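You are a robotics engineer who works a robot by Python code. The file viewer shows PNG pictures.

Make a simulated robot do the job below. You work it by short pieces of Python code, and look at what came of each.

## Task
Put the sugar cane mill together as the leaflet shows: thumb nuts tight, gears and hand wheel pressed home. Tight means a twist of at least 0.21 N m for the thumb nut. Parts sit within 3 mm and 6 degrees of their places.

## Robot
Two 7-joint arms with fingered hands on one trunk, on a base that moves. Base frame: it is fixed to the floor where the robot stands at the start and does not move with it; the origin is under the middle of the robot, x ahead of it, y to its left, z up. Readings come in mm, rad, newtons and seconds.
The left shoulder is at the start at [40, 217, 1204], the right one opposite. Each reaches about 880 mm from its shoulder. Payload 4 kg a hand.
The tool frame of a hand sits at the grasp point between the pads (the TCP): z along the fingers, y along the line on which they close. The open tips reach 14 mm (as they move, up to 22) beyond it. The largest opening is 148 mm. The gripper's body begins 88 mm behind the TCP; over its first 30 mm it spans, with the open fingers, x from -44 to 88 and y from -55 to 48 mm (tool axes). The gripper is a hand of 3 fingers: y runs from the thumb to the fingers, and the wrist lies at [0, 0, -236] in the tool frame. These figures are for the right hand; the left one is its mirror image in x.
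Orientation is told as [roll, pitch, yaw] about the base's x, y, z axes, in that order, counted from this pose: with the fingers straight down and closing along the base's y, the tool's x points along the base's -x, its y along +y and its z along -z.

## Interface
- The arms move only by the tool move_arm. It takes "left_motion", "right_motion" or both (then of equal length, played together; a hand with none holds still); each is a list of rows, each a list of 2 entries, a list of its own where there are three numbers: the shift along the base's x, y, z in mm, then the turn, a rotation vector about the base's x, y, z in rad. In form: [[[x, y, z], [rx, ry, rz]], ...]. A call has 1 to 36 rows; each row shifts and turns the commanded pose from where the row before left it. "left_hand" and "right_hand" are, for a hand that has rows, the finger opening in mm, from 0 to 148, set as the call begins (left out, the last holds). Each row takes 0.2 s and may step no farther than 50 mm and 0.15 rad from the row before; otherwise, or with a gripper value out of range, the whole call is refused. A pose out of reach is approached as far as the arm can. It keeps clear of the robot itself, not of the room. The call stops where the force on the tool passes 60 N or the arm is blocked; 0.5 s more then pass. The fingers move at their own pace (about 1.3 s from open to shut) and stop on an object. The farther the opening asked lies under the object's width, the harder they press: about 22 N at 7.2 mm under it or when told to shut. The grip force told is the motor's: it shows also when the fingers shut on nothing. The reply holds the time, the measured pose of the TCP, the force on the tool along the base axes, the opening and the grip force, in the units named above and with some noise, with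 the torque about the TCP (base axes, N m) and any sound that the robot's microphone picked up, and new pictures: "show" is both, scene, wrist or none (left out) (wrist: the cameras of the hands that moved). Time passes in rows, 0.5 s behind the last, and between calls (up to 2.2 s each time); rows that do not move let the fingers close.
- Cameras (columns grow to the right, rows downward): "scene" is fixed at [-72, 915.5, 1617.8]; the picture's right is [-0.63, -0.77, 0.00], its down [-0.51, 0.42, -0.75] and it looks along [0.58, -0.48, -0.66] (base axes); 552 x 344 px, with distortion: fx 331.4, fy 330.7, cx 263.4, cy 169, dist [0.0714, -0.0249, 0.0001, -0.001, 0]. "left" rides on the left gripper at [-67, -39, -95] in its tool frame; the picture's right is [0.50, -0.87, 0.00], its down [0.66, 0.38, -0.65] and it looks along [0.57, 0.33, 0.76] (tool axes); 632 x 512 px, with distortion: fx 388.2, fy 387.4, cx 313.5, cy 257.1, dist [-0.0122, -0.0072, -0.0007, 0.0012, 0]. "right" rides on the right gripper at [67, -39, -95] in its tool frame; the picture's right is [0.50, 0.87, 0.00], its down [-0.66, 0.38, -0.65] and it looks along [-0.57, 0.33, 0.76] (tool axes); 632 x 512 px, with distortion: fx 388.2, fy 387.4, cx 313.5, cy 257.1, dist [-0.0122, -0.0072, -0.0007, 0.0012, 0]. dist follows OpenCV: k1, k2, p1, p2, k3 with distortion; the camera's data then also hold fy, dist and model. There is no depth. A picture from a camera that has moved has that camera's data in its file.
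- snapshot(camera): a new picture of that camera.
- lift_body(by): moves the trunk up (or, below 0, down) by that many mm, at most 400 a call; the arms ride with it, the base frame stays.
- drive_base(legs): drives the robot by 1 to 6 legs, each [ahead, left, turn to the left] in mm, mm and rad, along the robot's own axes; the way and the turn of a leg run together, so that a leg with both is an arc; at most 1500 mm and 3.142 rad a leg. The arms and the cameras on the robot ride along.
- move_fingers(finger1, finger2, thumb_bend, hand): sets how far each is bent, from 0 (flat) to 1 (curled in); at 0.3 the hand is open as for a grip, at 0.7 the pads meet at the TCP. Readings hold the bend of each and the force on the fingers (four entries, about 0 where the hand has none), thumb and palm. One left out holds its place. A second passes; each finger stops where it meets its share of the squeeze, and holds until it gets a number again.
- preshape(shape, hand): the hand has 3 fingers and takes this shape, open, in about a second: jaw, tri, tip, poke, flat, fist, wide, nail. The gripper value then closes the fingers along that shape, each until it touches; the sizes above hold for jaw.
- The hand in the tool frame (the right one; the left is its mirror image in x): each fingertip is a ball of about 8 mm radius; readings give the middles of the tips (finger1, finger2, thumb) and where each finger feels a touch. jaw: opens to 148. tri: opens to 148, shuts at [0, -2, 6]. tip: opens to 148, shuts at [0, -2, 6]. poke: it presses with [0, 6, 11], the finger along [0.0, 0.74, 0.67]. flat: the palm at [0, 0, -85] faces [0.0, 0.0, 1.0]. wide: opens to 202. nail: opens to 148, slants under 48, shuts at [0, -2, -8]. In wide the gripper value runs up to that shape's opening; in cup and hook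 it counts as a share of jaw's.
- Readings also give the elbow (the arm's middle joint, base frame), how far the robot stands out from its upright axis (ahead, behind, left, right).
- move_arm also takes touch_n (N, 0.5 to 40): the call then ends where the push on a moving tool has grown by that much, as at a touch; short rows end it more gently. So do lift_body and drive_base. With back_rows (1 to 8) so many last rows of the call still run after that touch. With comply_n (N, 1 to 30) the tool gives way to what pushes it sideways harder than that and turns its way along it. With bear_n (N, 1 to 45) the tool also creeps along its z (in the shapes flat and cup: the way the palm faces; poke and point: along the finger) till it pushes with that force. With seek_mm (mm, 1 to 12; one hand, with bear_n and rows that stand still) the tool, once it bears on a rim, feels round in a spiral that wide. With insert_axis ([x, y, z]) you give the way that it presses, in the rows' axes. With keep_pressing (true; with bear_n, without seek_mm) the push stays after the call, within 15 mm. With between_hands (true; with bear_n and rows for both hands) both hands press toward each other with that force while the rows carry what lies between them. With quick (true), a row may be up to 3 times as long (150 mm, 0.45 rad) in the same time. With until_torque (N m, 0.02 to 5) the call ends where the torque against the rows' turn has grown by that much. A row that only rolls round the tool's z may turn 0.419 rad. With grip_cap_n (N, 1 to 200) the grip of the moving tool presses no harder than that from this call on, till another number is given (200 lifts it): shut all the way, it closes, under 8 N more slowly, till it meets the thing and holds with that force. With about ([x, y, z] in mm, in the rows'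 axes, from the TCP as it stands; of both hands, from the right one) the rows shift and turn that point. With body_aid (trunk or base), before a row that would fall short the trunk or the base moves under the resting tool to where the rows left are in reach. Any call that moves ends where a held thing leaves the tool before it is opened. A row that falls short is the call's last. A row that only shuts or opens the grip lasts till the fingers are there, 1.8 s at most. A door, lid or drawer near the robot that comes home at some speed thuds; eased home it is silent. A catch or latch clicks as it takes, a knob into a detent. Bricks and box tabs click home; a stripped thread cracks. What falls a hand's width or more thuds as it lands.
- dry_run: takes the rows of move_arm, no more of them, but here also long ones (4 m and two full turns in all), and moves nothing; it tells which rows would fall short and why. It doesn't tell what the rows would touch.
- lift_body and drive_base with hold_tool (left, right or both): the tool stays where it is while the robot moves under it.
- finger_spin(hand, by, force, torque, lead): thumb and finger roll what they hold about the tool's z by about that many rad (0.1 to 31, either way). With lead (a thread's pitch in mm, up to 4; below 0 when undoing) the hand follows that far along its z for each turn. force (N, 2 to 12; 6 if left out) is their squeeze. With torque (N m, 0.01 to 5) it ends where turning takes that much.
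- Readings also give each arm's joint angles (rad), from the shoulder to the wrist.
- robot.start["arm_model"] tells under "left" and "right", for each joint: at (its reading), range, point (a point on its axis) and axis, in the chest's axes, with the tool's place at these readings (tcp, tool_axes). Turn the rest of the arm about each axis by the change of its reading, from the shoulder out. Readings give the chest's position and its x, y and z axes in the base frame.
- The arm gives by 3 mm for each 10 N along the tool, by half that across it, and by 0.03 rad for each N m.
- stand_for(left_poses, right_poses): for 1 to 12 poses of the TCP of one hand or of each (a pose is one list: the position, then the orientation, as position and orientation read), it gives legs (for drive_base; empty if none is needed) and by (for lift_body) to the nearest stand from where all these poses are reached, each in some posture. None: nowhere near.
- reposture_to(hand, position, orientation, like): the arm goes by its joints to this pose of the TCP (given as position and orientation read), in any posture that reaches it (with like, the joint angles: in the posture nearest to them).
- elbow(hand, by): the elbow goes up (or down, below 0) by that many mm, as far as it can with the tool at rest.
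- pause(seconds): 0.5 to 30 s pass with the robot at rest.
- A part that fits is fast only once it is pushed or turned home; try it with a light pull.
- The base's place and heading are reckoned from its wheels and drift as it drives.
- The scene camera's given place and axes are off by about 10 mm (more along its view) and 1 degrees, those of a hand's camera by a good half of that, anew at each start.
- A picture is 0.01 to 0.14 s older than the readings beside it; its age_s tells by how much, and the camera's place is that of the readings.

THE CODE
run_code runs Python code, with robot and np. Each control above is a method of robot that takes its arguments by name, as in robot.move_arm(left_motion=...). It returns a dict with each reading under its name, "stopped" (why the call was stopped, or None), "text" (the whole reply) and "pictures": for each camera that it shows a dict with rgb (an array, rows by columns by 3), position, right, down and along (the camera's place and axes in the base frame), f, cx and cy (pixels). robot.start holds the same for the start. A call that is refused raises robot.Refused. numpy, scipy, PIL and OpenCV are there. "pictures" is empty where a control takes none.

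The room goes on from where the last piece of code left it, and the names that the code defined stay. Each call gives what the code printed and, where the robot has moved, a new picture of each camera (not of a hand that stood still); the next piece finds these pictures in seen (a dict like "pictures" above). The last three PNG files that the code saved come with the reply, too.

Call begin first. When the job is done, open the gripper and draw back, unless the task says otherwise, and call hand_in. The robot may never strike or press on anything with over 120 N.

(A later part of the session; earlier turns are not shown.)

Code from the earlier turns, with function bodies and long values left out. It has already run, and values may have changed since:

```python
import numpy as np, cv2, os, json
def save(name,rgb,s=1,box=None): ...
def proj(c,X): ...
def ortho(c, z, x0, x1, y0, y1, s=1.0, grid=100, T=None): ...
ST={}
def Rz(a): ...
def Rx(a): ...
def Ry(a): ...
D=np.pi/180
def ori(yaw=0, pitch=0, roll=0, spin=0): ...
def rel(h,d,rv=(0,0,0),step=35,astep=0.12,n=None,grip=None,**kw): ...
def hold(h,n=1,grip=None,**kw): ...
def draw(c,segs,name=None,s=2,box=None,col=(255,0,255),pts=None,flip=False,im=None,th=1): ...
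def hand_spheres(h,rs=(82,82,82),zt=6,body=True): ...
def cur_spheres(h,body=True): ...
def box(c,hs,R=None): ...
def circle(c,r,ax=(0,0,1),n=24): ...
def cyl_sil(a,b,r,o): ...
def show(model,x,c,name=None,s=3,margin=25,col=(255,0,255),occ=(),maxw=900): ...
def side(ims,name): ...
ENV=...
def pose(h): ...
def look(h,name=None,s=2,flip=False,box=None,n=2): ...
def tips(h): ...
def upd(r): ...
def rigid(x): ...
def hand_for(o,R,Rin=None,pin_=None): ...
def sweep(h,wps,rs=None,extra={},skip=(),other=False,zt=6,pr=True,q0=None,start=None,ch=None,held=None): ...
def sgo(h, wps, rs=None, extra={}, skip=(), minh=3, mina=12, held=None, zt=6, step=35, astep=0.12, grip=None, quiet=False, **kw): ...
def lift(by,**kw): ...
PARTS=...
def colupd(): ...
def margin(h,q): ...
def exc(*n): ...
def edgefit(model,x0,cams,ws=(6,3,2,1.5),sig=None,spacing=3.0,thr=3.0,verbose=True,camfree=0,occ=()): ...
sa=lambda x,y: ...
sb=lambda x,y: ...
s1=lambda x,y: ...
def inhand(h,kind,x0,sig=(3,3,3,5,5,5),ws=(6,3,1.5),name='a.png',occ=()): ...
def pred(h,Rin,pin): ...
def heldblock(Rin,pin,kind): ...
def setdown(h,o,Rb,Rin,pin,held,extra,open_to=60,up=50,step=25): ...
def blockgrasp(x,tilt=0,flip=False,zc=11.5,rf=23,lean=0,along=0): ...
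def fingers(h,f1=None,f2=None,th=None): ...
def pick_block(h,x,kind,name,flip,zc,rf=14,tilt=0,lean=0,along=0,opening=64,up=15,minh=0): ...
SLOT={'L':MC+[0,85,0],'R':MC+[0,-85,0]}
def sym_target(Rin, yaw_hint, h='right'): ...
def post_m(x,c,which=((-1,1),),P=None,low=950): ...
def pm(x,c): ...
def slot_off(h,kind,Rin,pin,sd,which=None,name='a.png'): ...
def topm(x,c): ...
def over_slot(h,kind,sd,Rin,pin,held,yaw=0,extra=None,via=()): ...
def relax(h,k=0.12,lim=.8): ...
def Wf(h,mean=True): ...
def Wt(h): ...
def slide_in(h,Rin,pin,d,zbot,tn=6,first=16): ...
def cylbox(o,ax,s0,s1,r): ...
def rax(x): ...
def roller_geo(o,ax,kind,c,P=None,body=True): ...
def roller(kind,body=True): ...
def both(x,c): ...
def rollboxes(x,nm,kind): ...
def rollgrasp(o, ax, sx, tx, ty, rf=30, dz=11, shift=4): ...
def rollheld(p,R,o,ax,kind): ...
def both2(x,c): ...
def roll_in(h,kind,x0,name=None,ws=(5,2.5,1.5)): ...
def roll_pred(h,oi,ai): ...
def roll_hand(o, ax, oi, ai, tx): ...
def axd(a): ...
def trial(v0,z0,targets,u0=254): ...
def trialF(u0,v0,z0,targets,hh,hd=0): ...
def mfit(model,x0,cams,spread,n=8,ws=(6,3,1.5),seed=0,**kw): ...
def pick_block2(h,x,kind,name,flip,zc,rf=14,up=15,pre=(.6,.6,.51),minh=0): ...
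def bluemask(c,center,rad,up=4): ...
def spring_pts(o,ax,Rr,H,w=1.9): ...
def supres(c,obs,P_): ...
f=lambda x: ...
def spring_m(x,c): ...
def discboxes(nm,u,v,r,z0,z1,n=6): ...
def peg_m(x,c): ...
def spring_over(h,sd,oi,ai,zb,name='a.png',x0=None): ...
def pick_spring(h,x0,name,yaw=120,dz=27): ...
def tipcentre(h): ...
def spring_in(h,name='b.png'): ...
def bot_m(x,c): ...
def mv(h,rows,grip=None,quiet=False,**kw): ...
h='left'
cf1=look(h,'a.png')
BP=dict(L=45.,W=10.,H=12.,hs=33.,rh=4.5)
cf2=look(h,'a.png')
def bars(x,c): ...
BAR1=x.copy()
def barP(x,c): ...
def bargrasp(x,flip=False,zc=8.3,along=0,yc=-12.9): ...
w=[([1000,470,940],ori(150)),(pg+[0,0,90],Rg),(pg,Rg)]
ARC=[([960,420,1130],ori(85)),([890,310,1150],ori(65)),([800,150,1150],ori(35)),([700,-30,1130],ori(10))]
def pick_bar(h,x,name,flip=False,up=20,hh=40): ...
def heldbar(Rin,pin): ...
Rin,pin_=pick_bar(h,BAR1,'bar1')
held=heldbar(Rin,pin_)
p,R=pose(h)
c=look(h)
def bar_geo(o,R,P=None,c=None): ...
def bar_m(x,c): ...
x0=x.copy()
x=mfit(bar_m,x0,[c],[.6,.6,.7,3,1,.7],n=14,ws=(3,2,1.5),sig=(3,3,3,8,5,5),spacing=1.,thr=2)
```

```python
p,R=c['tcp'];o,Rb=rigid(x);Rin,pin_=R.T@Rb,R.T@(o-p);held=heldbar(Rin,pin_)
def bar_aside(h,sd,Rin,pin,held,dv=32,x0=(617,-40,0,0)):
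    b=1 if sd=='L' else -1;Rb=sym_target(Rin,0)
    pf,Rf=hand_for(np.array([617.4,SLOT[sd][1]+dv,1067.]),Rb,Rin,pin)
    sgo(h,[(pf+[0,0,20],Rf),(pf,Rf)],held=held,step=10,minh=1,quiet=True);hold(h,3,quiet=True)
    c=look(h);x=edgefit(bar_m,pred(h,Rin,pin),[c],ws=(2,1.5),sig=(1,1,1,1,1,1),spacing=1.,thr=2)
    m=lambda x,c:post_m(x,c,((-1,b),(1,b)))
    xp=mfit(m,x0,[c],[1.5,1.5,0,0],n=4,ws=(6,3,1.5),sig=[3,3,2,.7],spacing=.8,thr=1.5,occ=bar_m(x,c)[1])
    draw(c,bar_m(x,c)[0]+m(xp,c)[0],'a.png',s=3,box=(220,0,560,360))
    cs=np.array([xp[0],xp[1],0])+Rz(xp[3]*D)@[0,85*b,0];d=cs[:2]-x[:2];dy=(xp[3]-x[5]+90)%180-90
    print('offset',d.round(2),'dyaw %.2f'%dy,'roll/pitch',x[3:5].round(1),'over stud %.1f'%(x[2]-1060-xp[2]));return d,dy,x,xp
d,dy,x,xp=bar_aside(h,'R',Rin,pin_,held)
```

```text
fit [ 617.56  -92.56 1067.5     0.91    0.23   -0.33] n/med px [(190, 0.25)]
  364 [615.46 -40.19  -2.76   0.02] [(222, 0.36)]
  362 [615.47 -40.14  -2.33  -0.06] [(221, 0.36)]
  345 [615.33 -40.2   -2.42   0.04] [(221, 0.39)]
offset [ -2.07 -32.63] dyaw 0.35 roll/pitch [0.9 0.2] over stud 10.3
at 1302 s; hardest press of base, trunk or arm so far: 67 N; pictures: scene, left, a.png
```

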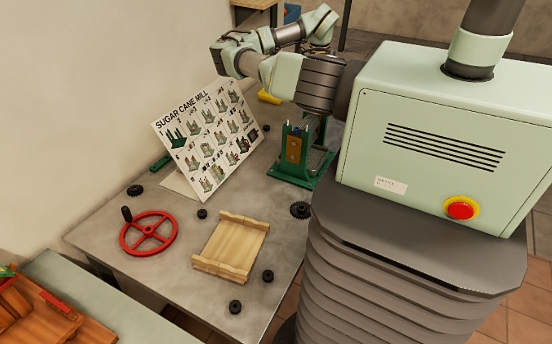

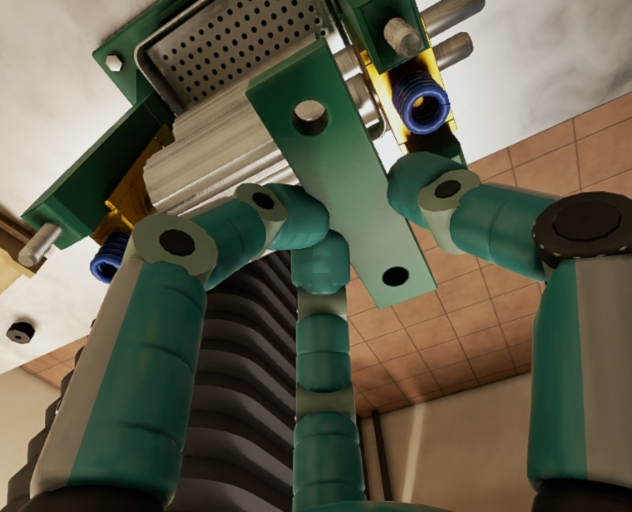

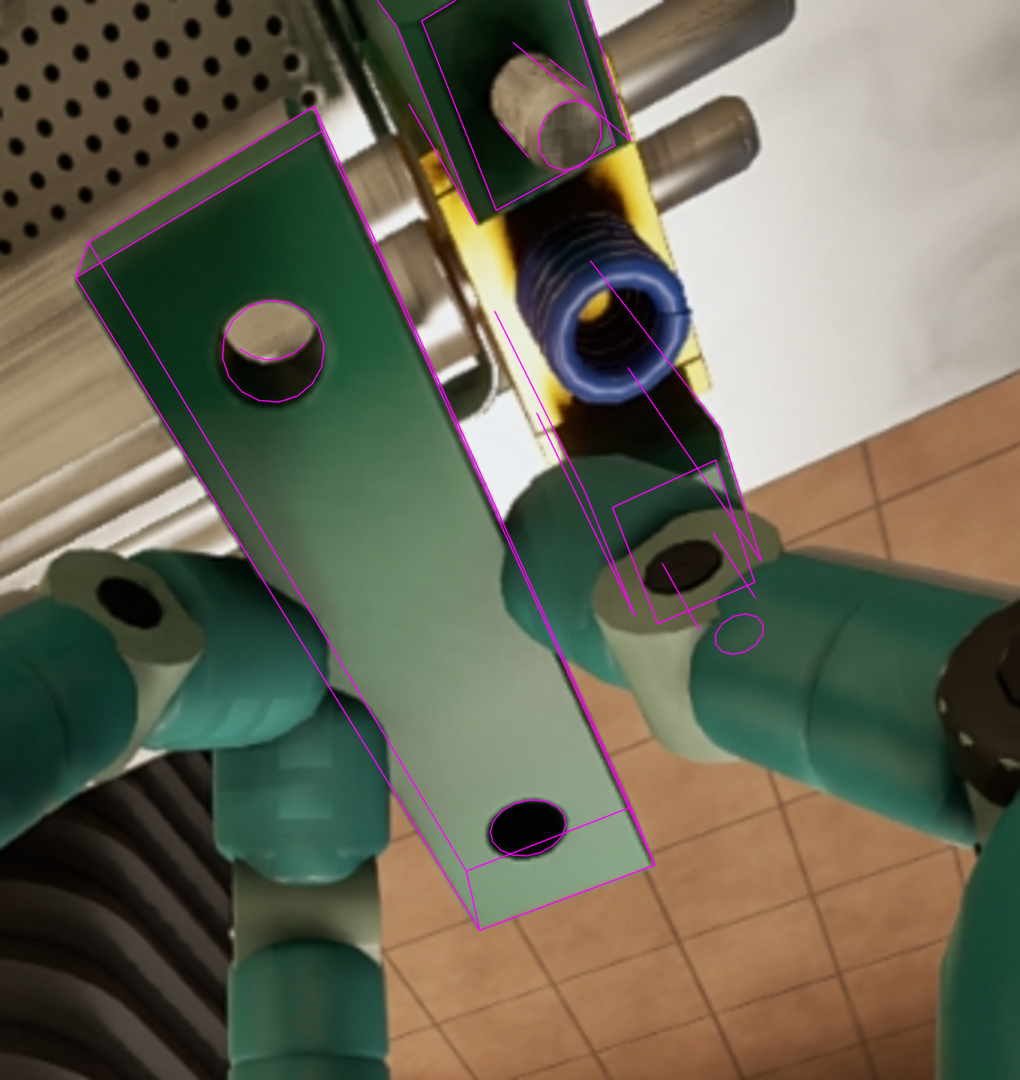

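```python
def move_part(h,o,d,dyaw=0,step=8,**kw):
    p,R=pose(h);Rr=Rz(dyaw*D);return rel(h,(Rr@(p-o)+o-p)+d,[0,0,dyaw*D],step=step,quiet=True,**kw)
move_part(h,x[:3],np.r_[d,0],dy*.7);rel(h,[0,0,-5],step=2,touch_n=3,quiet=True);hold(h,2)
def hole_view(h,Rin,pin,name='a.png'):
    c=look(h);x=pred(h,Rin,pin);o,Rb=rigid(x);a=np.sign((Rb.T@(c['position']-o))[0]);P_=proj(c,np.array([o+Rb@[a*33,0,6]]))[0].astype(int)
    save(name,c['rgb'],12,(P_[0]-35,P_[1]-35,P_[0]+35,P_[1]+35));print(x.round(2));return c
c=hole_view(h,Rin,pin_)
```

```text
l t=1305 p=[ 613.3 -112.6 1077.8] o=[-1.5 -0.6  2. ] F=[-0.9  0.5 -2.4] T=[ 0.04 -0.01  0.01] gap=24.3 gf=21.7 ff=[ 0.   0.  20.7  0. ] q=[ 1.15  1.07 -1.04  1.89 -2.52  2.21 -0.  ]
[ 615.72 -125.67 1063.66    0.26   -0.09    0.09]
at 1305 s; hardest press of base, trunk or arm so far: 67 N; pictures: scene, left, a.png
```

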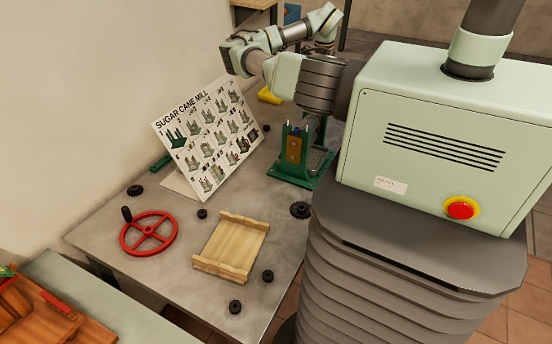

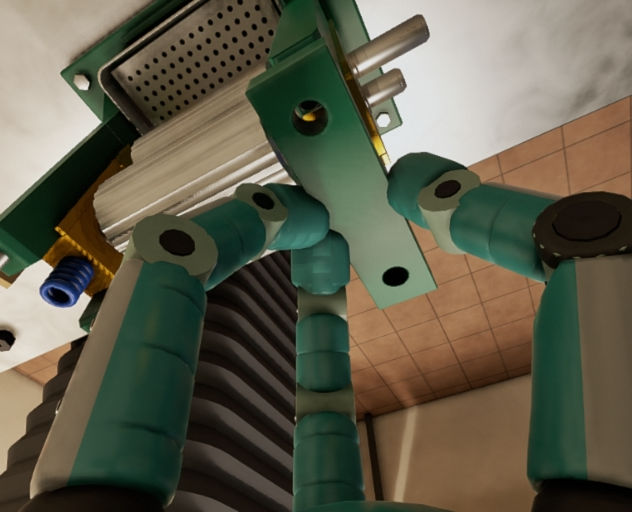

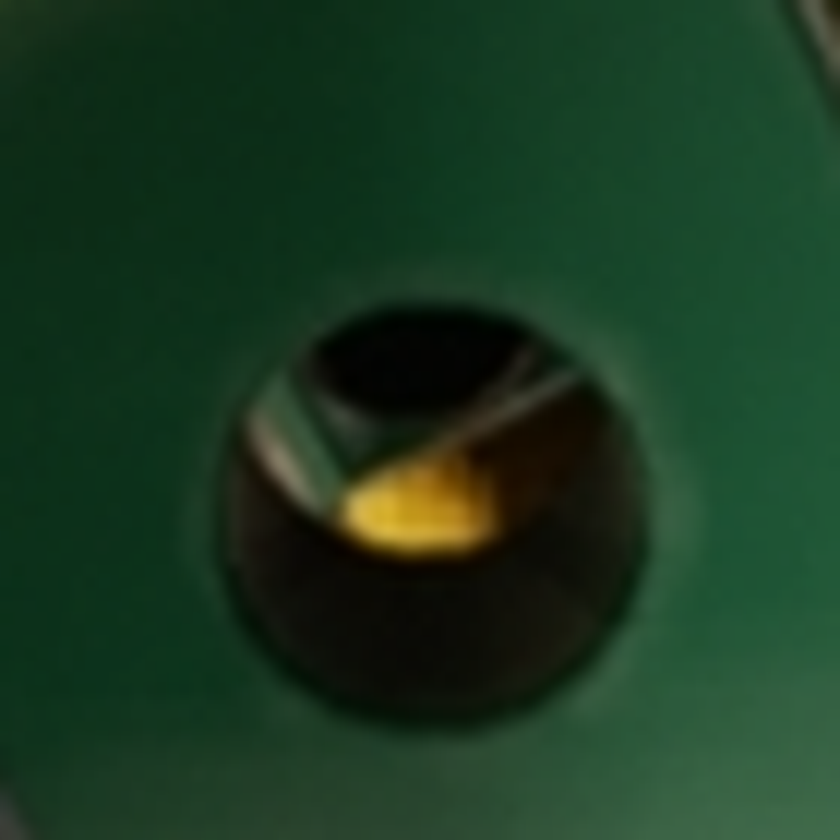

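```python
r=rel(h,[0,0,-12],step=1.2,touch_n=4);hold(h,3);c=hole_view(h,Rin,pin_);print(Wf(h))
```

```text
l t=1308 p=[ 613.5 -112.9 1066.3] o=[-1.5 -0.6  2. ] F=[ 0.2 -0.4 -1.9] T=[0.05 0.03 0.01] gap=24.3 gf=22.5 ff=[ 0.   0.  20.7  0. ] q=[ 1.12  1.06 -1.03  1.89 -2.53  2.17  0.02]
l t=1308 p=[ 613.5 -112.9 1066.3] o=[-1.5 -0.6  2. ] F=[-0.8 -0.5 -1.7] T=[ 0.03  0.05 -0.05] gap=24.3 gf=22.1 ff=[ 0.   0.1 20.7  0. ] q=[ 1.12  1.06 -1.03  1.89 -2.53  2.17  0.02]
[ 615.74 -125.67 1052.01    0.26   -0.09    0.09]
[-0.24  -0.042 -1.72 ]
at 1308 s; hardest press of base, trunk or arm so far: 67 N; pictures: scene, left, a.png
```

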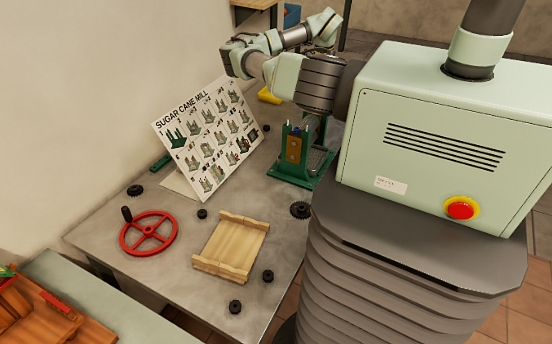

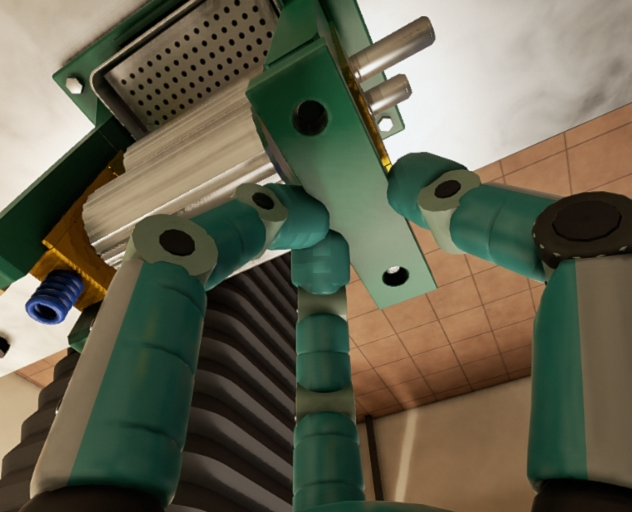

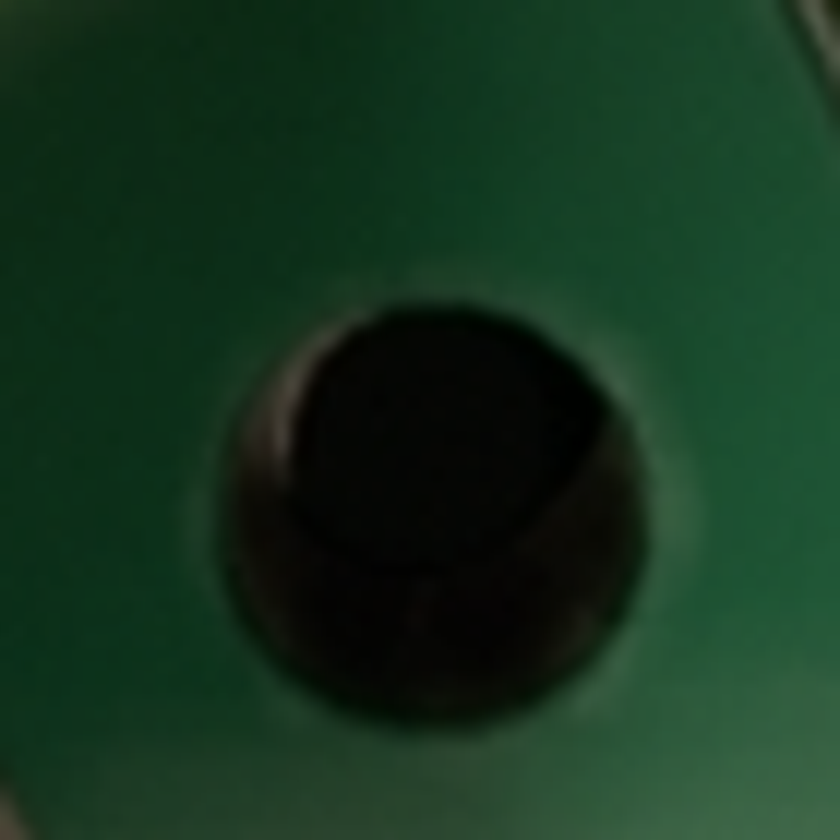

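```python
r=rel(h,[0,0,-23],step=2,touch_n=4);hold(h,2);print(pred(h,Rin,pin_))
if pred(h,Rin,pin_)[2]<1038:
    fingers(h,.61,.61,.52);rel(h,[0,0,25],step=6,touch_n=6,quiet=True);rel(h,[0,0,40],step=12,quiet=True)
    ENV['barR']=box([617.4,-125,1041],[47,12,6])
```

```text
l t=1311 p=[ 613.4 -112.6 1049.1] o=[-1.5 -0.6  2. ] F=[ 0.6  0.1 -1.3] T=[ 0.02  0.01 -0.02] gap=24.2 gf=21.8 ff=[ 0.   0.  20.8  0.1] q=[ 1.07  1.06 -1.03  1.88 -2.53  2.13  0.04]
  STOPPED: stopped in row 12 (left hand): the force on the tool changed by as much as was asked; the commanded pose now l
l t=1312 p=[ 613.3 -112.4 1049.1] o=[-1.5 -0.6  2. ] F=[ 0.6  0.1 -1.8] T=[0.04 0.03 0.02] gap=24.2 gf=22.1 ff=[ 0.   0.  20.7  0.1] q=[ 1.07  1.06 -1.03  1.88 -2.53  2.13  0.04]
[ 615.586 -125.126 1034.645    0.264   -0.088    0.09 ]
  tips r [23.7 24.4 40.4] z [6.  6.3 5.9] bend [0.61, 0.61, 0.52] {}
at 1315 s; hardest press of base, trunk or arm so far: 67 N; pictures: scene, left
```

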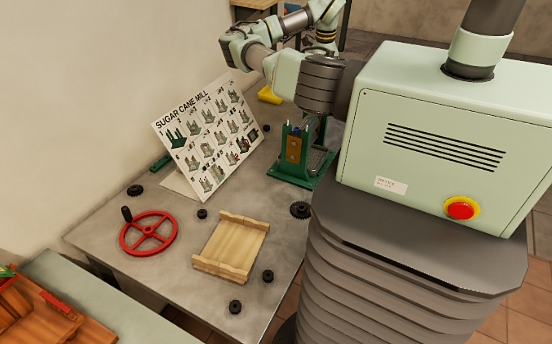

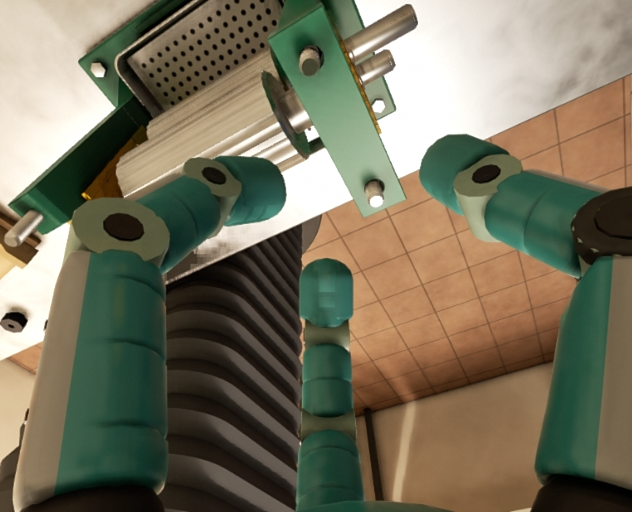

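```python
def gear_geo(o,R,P,ph,c):
    f=lambda r,t,z:o+R@[r*np.cos(t),r*np.sin(t),z];ax=R[:,2];N=P['N']
    sg=circle(o+ax*P['H'],P['rh'],ax,n=24)+circle(o+ax*P['H'],P['rb'],ax,n=14)+circle(o+ax*P['T'],P['rh'],ax,n=24)+cyl_sil(o+ax*(P['T']+.5),o+ax*(P['H']-.5),P['rh'],c['position'])
    pit=2*np.pi/N
    for z in(P['T'],0):
        for k in range(N):
            t=ph*D+k*pit;q=[f(P['rr'],t-pit*.32,z),f(P['ro'],t-pit*.12,z),f(P['ro'],t+pit*.12,z),f(P['rr'],t+pit*.32,z),f(P['rr'],t+pit*.68,z)]
            sg+=[[q[i],q[i+1]] for i in range(4)]
    oc=[box(o+ax*P['T']/2,[P['rr']*.96,P['rr']*.26,P['T']/2-.1],R@Rz(t*D)) for t in range(0,180,30)]+[box(o+ax*(P['T']+P['H'])/2,[P['rh']*.95,P['rh']*.255,(P['H']-P['T'])/2-.1],R@Rz(t*D)) for t in range(0,180,30)]
    return sg,oc
def gam(c,g=.55): d=dict(c);d['rgb']=(255*(c['rgb']/255.)**g).astype(np.uint8);d.pop('G',None);return d
ims=[]
for c in(cf1,cf2):
    P_=proj(c,np.array([[1057,366.6,832]]))[0].astype(int);ims.append(draw(gam(c),[],None,s=8,box=(P_[0]-50,P_[1]-50,P_[0]+50,P_[1]+50)))
side(ims,'a.png')
side([ortho(gam(cf2),z,1020,1095,330,405,s=8,grid=10) for z in(821,831,841)],'b.png')
```

```text
at 1315 s; hardest press of base, trunk or arm so far: 67 N; pictures: a.png, b.png
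```

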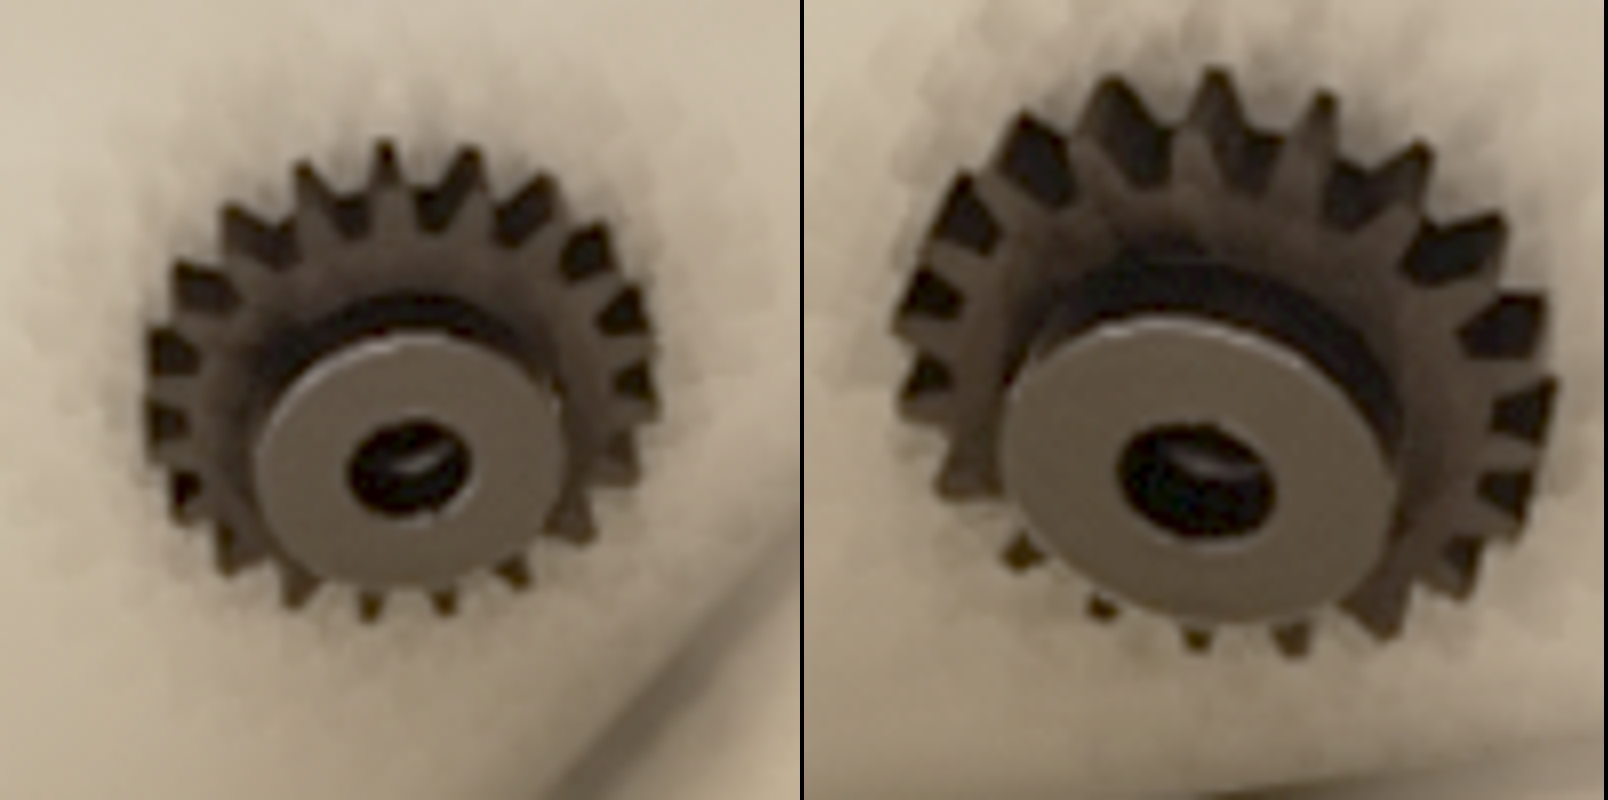

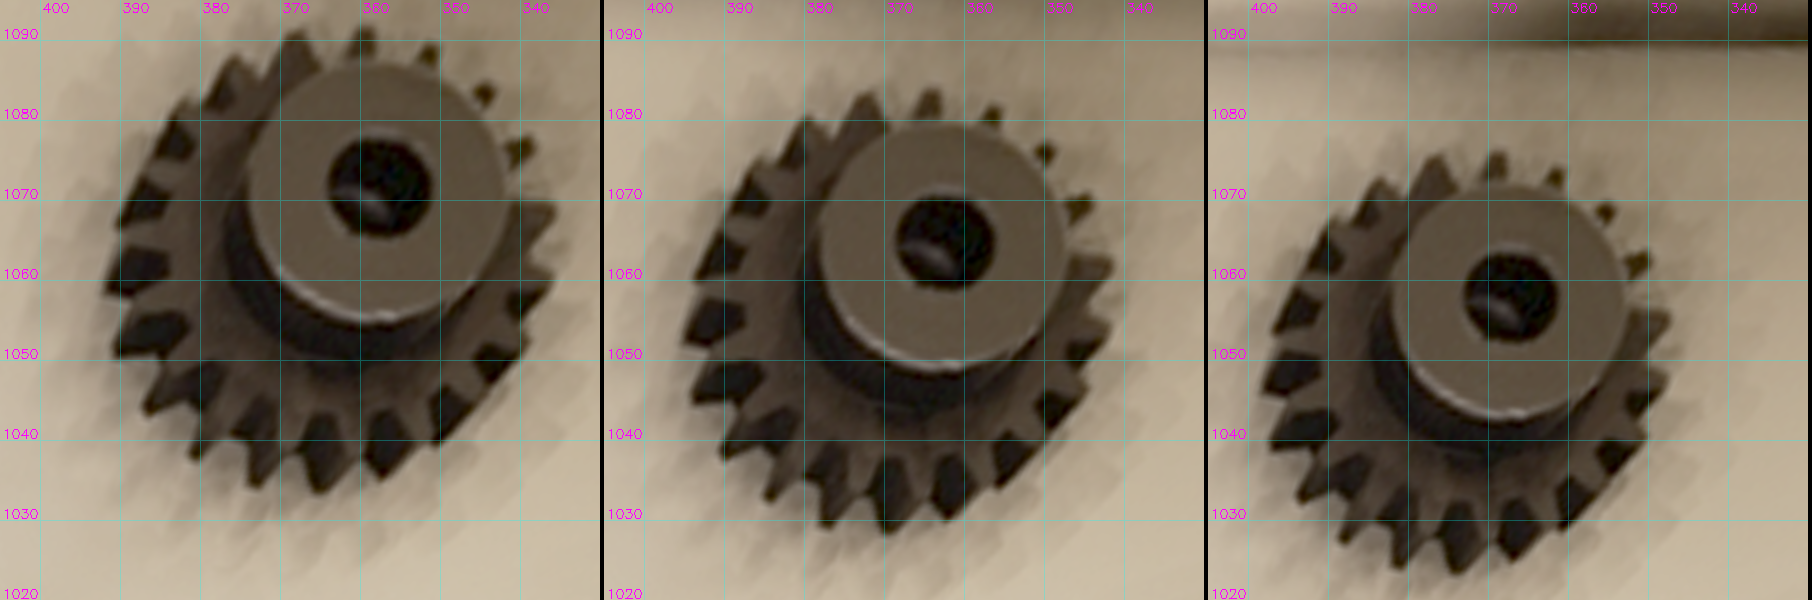

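```python
GS=dict(N=20,ro=25.5,rr=20.4,T=10.,H=19.,rh=15.,rb=6.1);gk=['ro','rr','T','H','rh','rb']
def gfit(x,c): return gear_geo(np.array([x[0],x[1],821]),np.eye(3),{**GS,**dict(zip(gk,x[3:]))},x[2],c)
g1,g2=gam(cf1),gam(cf2);res=[]
for ph in(0,4.5,9,13.5):
    x=edgefit(gfit,[1058,366.3,ph]+[GS[k] for k in gk],[g2],ws=(4,2,1.5),sig=[2,2,4,1,1,2,2,1,.5],spacing=1,thr=2,verbose=False);res.append((edgefit.stat[0][0]/(edgefit.stat[0][1]+.25),x));print(x.round(1),edgefit.stat)
x=max(res,key=lambda a:a[0])[1];P_=proj(cf2,np.array([[1057,366.6,832]]))[0].astype(int)
draw(g2,gfit(x,g2)[0],'a.png',s=9,box=(P_[0]-50,P_[1]-50,P_[0]+50,P_[1]+50));
```

```text
[1059.4  365.9    0.4   25.8   21.5   10.    17.3   15.2    5.9] [(494, 0.48)]
[1058.7  366.6    4.7   25.2   21.1   10.3   18.4   15.     5.9] [(473, 0.46)]
[1058.   367.     8.5   25.1   20.7   10.9   19.4   14.9    5.9] [(466, 0.54)]
[1058.3  366.7   14.5   25.6   20.9   10.1   18.8   14.9    5.9] [(477, 0.52)]
at 1315 s; hardest press of base, trunk or arm so far: 67 N; pictures: a.png
```

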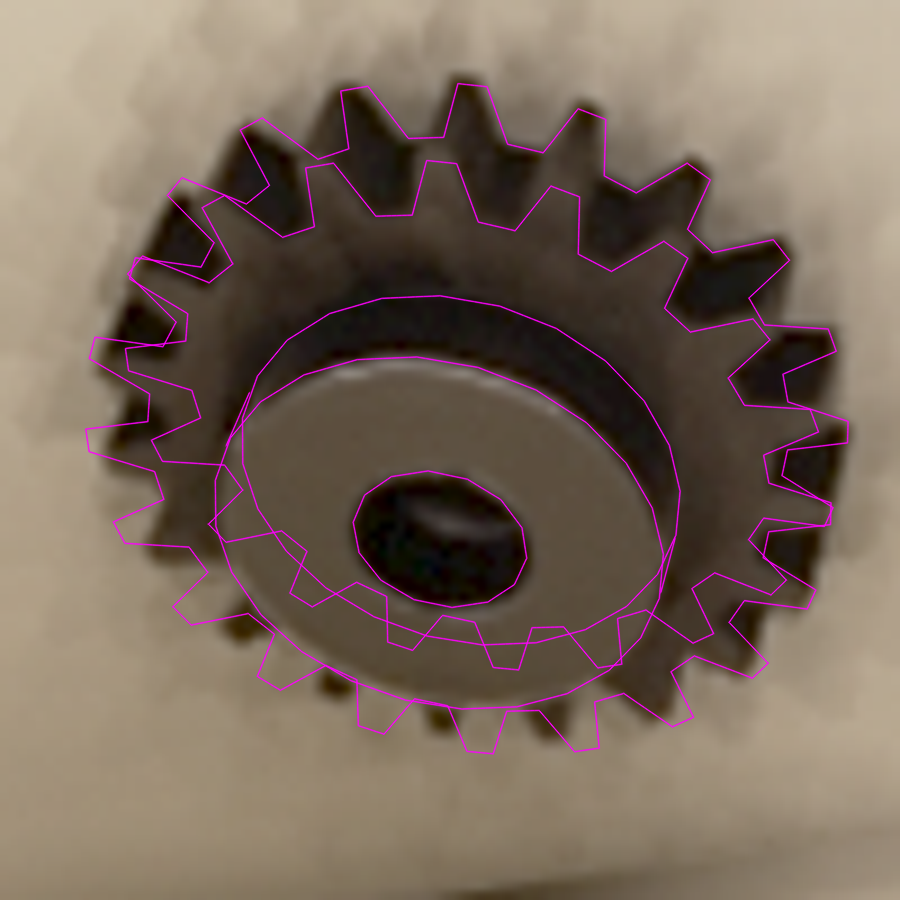

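```python
res=[]
for N in(18,19,21):
  GS['N']=N
  for ph in np.arange(4)*90/N:
    x=edgefit(gfit,[1058.3,366.5,ph,25,20,10,18.5,14.9,5.9],[g2],ws=(4,2,1.5),sig=[2,2,4,1,1,2,2,1,.5],spacing=1,thr=2,verbose=False);res.append((edgefit.stat[0][0]/N/(edgefit.stat[0][1]+.25),N,x,edgefit.stat))
res.sort(key=lambda a:-a[0])
for r_ in res[:3]: print(r_[1],r_[2].round(1),r_[3])
GS['N']=res[0][1];x=res[0][2];draw(g2,gfit(x,g2)[0],'a.png',s=9,box=(P_[0]-50,P_[1]-50,P_[0]+50,P_[1]+50));
```

```text
19 [1059.   366.3   12.8   25.5   21.     9.2   17.9   15.     5.9] [(526, 0.28)]
19 [1059.   366.3   12.7   25.5   21.     9.2   17.9   15.     5.9] [(527, 0.29)]
18 [1058.2  366.8    5.2   24.9   20.4    8.6   19.    15.     5.8] [(487, 0.41)]
at 1315 s; hardest press of base, trunk or arm so far: 67 N; pictures: a.png
```

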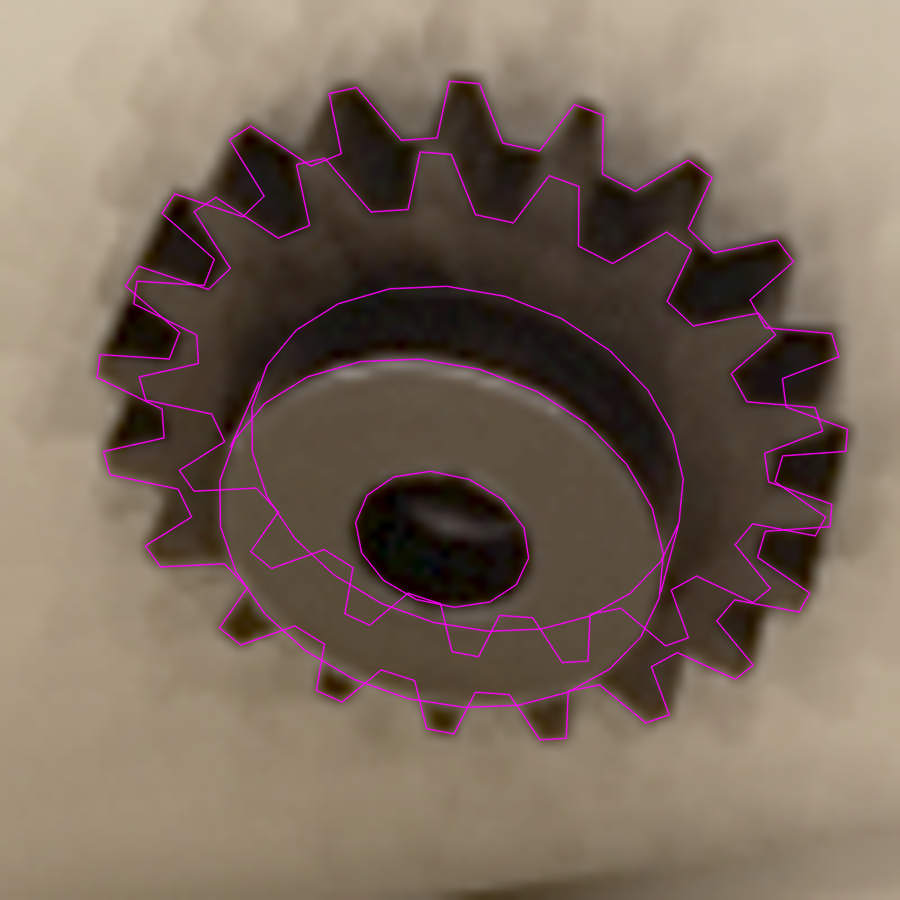

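```python
GS.update(N=19,ro=25.5,rr=20.8,T=9.6,H=18.,rh=15.,rb=6.);GEARS=np.array([1058.5,366.3,821])
sgo(h,[([700,-30,1130],ori(10)),([800,150,1150],ori(35)),([890,310,1150],ori(65))],extra=PARTS,quiet=True)
lift(-90,hold_tool='left');colupd()
sgo(h,[([960,420,1130],ori(85)),([990,430,1000],ori(100))],extra=PARTS)
r=upd(robot.preshape(shape='poke',hand=h));print(ST['left_fingertips'],ST['left_bend'],ST['left_finger_gap'])
hold(h,1,quiet=True)
```

```text
chest [ 251.  344. 1242.] [-412.0, 94.0] None
l t=1326 p=[ 990.2  430.4 1000.2] o=[ 0.3  0.3 99.7] F=[-0.3 -0.1  0.8] T=[-0.02  0.01 -0.01] gap=42.3 gf=0.0 ff=[0.  0.  0.1 0. ] q=[ 1.43  2.39 -1.65  1.37 -1.95  1.71  0.19]
  arm clear (60.3, 'wall', 22)
[[-14.6, 10.1, -28.9], [16.1, 9.3, -31.5], [0.0, 4.0, 5.5]] [0.77, 0.78, 0.91] 0.0
at 1328 s; hardest press of base, trunk or arm so far: 67 N; pictures: scene, right, left
```

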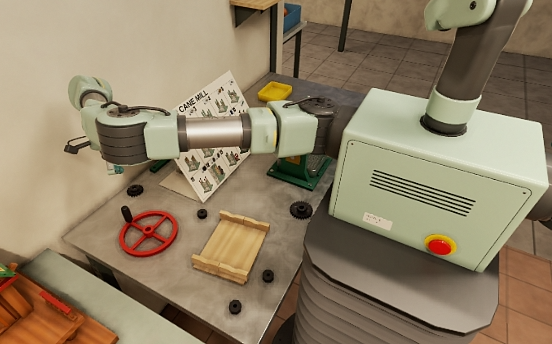

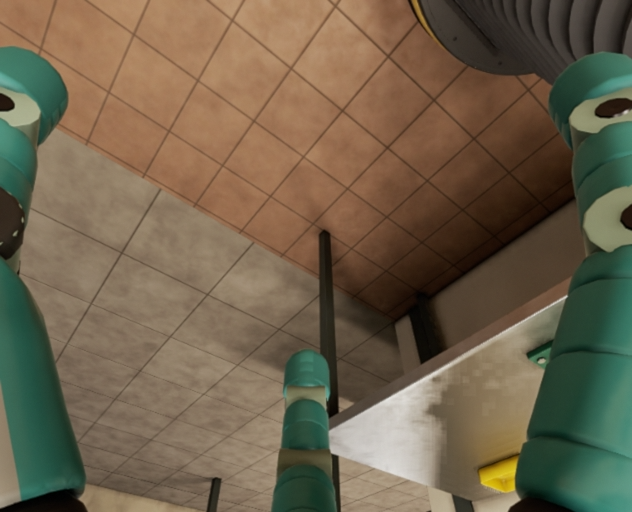

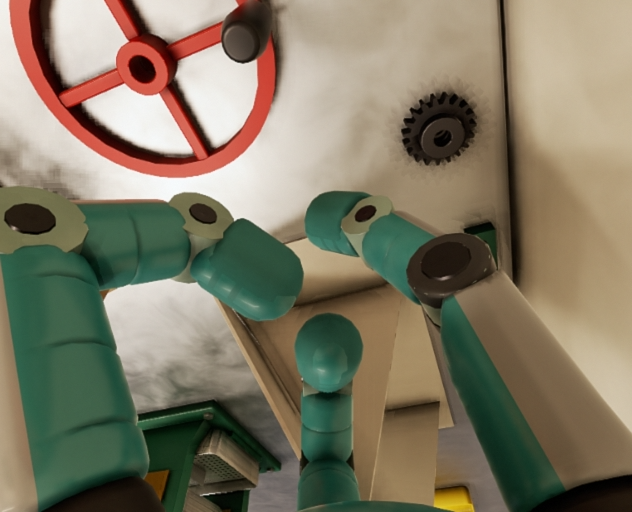

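```python
def poke_spheres(h):
    S_=[s for s in hand_spheres(h) if s[4]>=3];sg=1 if h=='right' else -1
    for k,(d,ch_) in enumerate(zip([(0.866*sg,0.5),(-0.866*sg,0.5),(0,-1)],[[[36,-88],[64,-46],[36,-22],[18,-30]]]*2+[[[36,-88],[33,-38],[11,-8],[-4,5.5]]])):
        ch_=np.array(ch_,float)
        for i in range(3):
            for t in np.linspace(0,1,6):
                q=ch_[i]+(ch_[i+1]-ch_[i])*t;S_.append([d[0]*q[0],d[1]*q[0],q[1],8.5 if(i==2 and t>.5) else 11,k])
    return np.array(S_)
_cs0=cur_spheres
def cur_spheres(h,body=True): return poke_spheres(h) if ST[h+'_shape']=='poke' else _cs0(h,body)
PK=np.array([0,4,5.5])
def gear_m(P): return lambda x,c:gear_geo(*rigid([x[0],x[1],x[2],x[3],x[4],0]),P,x[5],c)
def hub_m(P): 
    def m(x,c):
        sg,oc=gear_geo(*rigid([x[0],x[1],x[2],x[3],x[4],0]),P,0,c);return sg[:38]+sg[62:64],oc
    return m
Rp=Ry(-20*D)@ori(92);print(Rp[:,2],Rp[:,1])
tg=np.array([1058.5,366.3,844.])-Rp@PK
w=[(tg+[-8,0,60],Rp)];sweep(h,w+[(tg+[0,0,20],Rp),(tg,Rp),(tg+[-40,14,0],Rp)],extra=exc('gearS'));print(sweep.q)
sgo(h,w,extra=PARTS);hold(h,1,quiet=True)
c=gam(look(h));x=edgefit(gear_m(GS),[*GEARS,0,0,12.8],[c],ws=(5,3,1.5),sig=[3,3,1,.01,.01,2],spacing=1,thr=2);show(gear_m(GS),x,c,'a.png',s=5);
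```

```text
[ 0.342  0.    -0.94 ] [-0.939 -0.035 -0.342]
  hand (21.2, 'leaf', 'palm', 1.0) arm (15.4, 'leaf', 22)  
  hand (6.9, 'leaf', 'wrist', 1.0) arm (-0.2, 'leaf', 22)  
  hand (-7.5, 'gearS0', 'th', 1.0) arm (-0.4, 'leaf', 22)  
  hand (-7.5, 'gearS0', 'th', 0.0) arm (-0.4, 'leaf', 22)  
[ 1.832  2.392 -2.066  1.539 -2.382  1.206  0.619]
l t=1330 p=[1051.9  366.3  910.4] o=[-19.8   0.5  91.9] F=[-0.4  0.6 -0.1] T=[-0.01 -0.03  0.03] gap=0.0 gf=0.1 ff=[0. 0. 0. 0.] q=[ 1.74  2.33 -1.91  1.48 -2.3   1.3   0.52]
  arm clear (18.1, 'leaf', 22)
fit [1058.5  366.3  821.     0.     0.    12.8] n/med px []
at 1331 s; hardest press of base, trunk or arm so far: 67 N; pictures: scene, left, a.png
```

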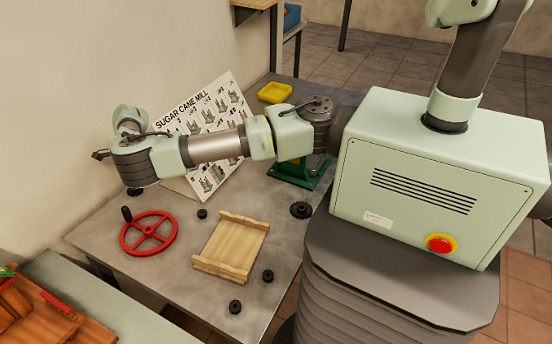

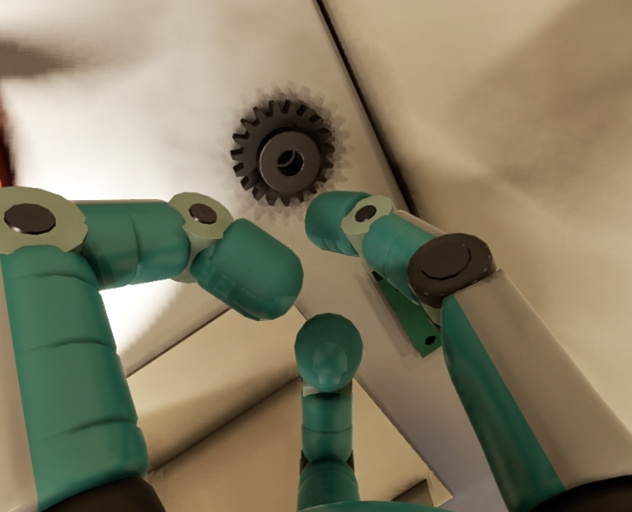

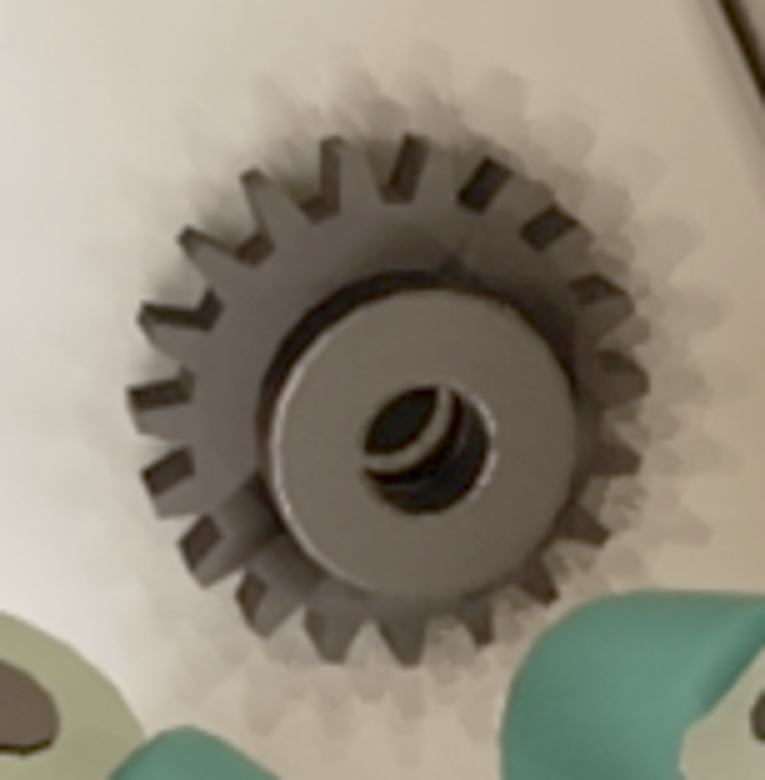

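```python
Rp=Rx(-16*D)@Ry(-17*D)@ori(92);print(Rp[:,2])
tg=np.array([1058.5,366.3,844.])-Rp@PK
w=[(tg+[-5,3,50],Rp)];sweep(h,w+[(tg+[0,0,20],Rp),(tg,Rp),(tg+[-40,14,0],Rp)],extra=exc('gearS'),skip=('gearS',));print(sweep.q)
```

```text
[ 0.292 -0.264 -0.919]
  hand (20.4, 'leaf', 'palm', 0.0) arm (14.5, 'leaf', 22)  
  hand (19.9, 'wall', 'th', 1.0) arm (58.3, 'wall', 22)  
  hand (14.5, 'table', 'th', 1.0) arm (58.2, 'wall', 22)  
  hand (12.2, 'whandle', 'f1', 1.0) arm (55.3, 'house', 8)  
[ 1.963  2.504 -1.964  1.388 -2.08   1.146  0.273]
at 1331 s; hardest press of base, trunk or arm so far: 67 N; pictures: none, as the robot has not moved
```

```python
def cur_spheres(h,body=True):
    if ST[h+'_shape']!='poke': return _cs0(h,body)
    S_=poke_spheres(h);return S_ if body else S_[S_[:,4]<3]
sgo(h,w,extra=PARTS,astep=.06);hold(h,1,quiet=True)
c=gam(look(h));x=edgefit(gear_m(GS),[*GEARS,0,0,12.8],[c],ws=(5,3,1.5),sig=[3,3,1,.01,.01,2],spacing=1,thr=2);show(gear_m(GS),x,c,'a.png',s=5)
tg=np.array([x[0],x[1],x[2]+23.3])-Rp@PK
sgo(h,[(tg+[0,0,20],Rp),(tg+[0,0,7],Rp)],extra=exc('gearS'),skip=('gearS',),step=8,touch_n=3,quiet=True)
r=rel(h,[0,0,-14],step=1.2,touch_n=5);hold(h,2);tips(h);print(pose(h)[0]-tg)
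```

```text
l t=1332 p=[1055.7  370.9  900. ] o=[-16.7  17.   92. ] F=[ 0.9 -0.3  0. ] T=[-0.01  0.02  0.03] gap=0.0 gf=0.0 ff=[0.  0.1 0.  0. ] q=[ 1.89  2.41 -1.86  1.31 -2.01  1.22  0.22]
  arm clear (66.3, 'wall', 22)
fit [1057.1   365.95  822.04    0.      0.     12.84] n/med px [(521, 0.33)]
l t=1338 p=[1059.3  367.6  851.6] o=[-16.5  16.5  91.7] F=[-0.9  1.1  1.4] T=[-0.01  0.    0.01] gap=0.0 gf=0.0 ff=[0.  0.1 2.7 0.1] q=[ 2.    2.4  -1.96  1.21 -2.03  1.16  0.18]
  STOPPED: stopped in row 10 (left hand): the force on the tool changed by as much as was asked; the commanded pose now l
l t=1338 p=[1059.3  367.6  851.6] o=[-16.3  16.5  91.6] F=[-1.5 -0.6  1.6] T=[0.02 0.05 0.01] gap=0.0 gf=0.0 ff=[0.  0.1 2.8 0. ] q=[ 2.    2.4  -1.96  1.21 -2.03  1.16  0.18]
  tips r [18.4 17.5  0.6] z [-31.9 -32.3   6.1] bend [0.78, 0.78, 0.9] {'left_touch': [None, None, [0.9, 0.1, 15.2]]}
[ 0.002 -0.228  0.118]
at 1338 s; hardest press of base, trunk or arm so far: 67 N; pictures: scene, left, a.png
```

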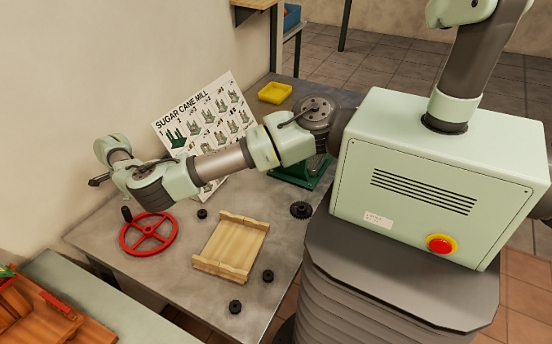

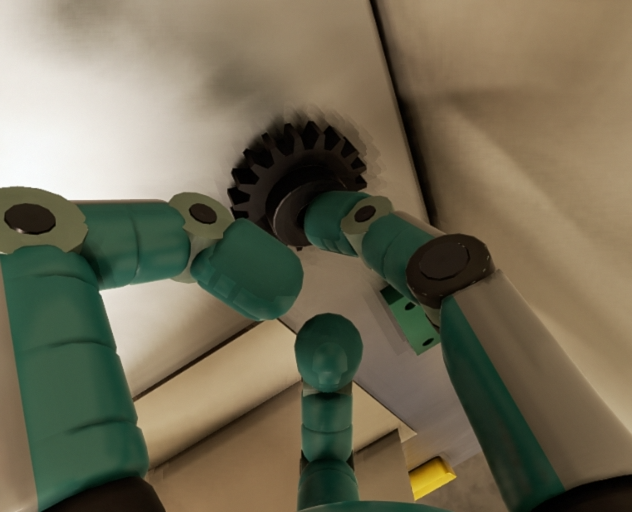

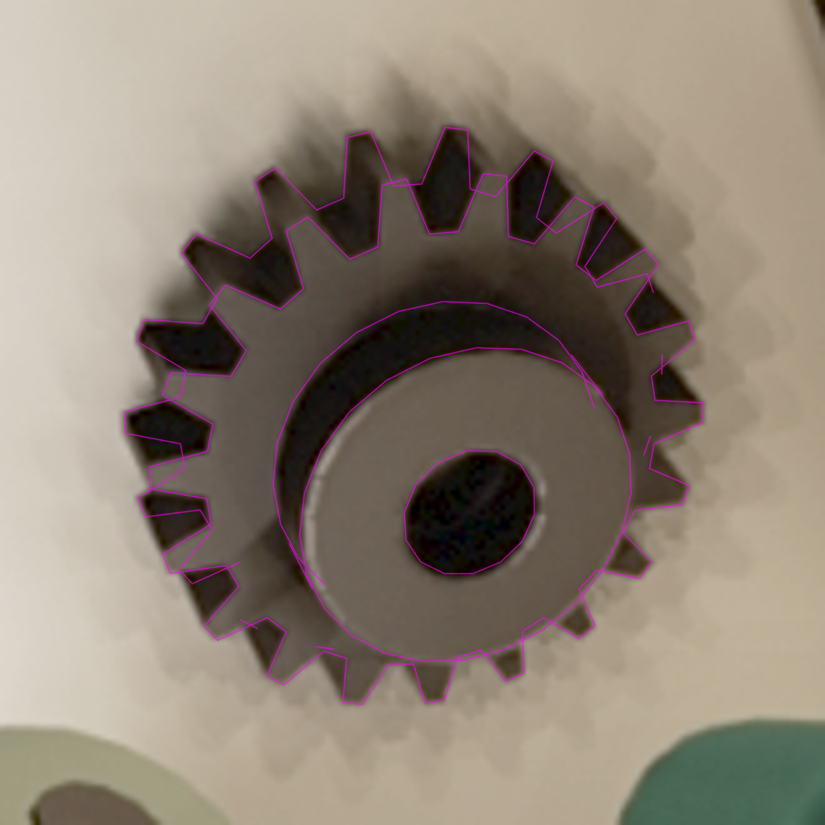

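```python
rel(h,[0,0,-1.2],n=2,quiet=True)
r=rel(h,[-20,7,0],step=3);tips(h)
r=rel(h,[-22,7,0],step=3);tips(h)
rel(h,[0,0,45],step=8,quiet=True);hold(h,1,quiet=True)
c=gam(look(h));x=mfit(hub_m(GS),[1017,380,822,0,0],[c],[3,3,0,0,0],n=6,ws=(10,5,3,1.5),sig=[5,5,.7,.01,.01],spacing=1,thr=2);show(hub_m(GS),x,c,'a.png',s=5,margin=50);
```

```text
l t=1341 p=[1039.6  374.5  850.9] o=[-16.5  16.4  91.7] F=[ 1.2 -0.1  2.2] T=[-0.   -0.01 -0.02] gap=0.0 gf=0.1 ff=[0.  0.  2.2 0. ] q=[ 1.97  2.45 -1.96  1.31 -2.05  1.15  0.22]
  tips r [18.4 17.5  0.6] z [-31.9 -32.3   6.1] bend [0.78, 0.78, 0.9] {'left_touch': [None, None, [-2.6, 2.7, 11.4]]}
l t=1343 p=[1017.6  381.4  851.6] o=[-16.7  16.6  91.6] F=[ 2.2 -1.   6.2] T=[ 0.01 -0.04 -0.02] gap=0.0 gf=0.1 ff=[0.  0.  7.2 0. ] q=[ 1.94  2.52 -1.96  1.42 -2.07  1.14  0.28]
  tips r [18.4 17.5  1.2] z [-31.9 -32.3   6.2] bend [0.78, 0.78, 0.89] {'left_touch': [None, None, [-1.6, 1.4, 14.0]]}
  97 [1015.13  380.68  821.99    0.      0.  ] [(66, 0.43)]
  95 [1017.27  384.74  822.06    0.      0.  ] [(70, 0.49)]
  93 [1014.98  379.61  821.95    0.      0.  ] [(69, 0.49)]
at 1345 s; hardest press of base, trunk or arm so far: 67 N; pictures: scene, left, a.png
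```

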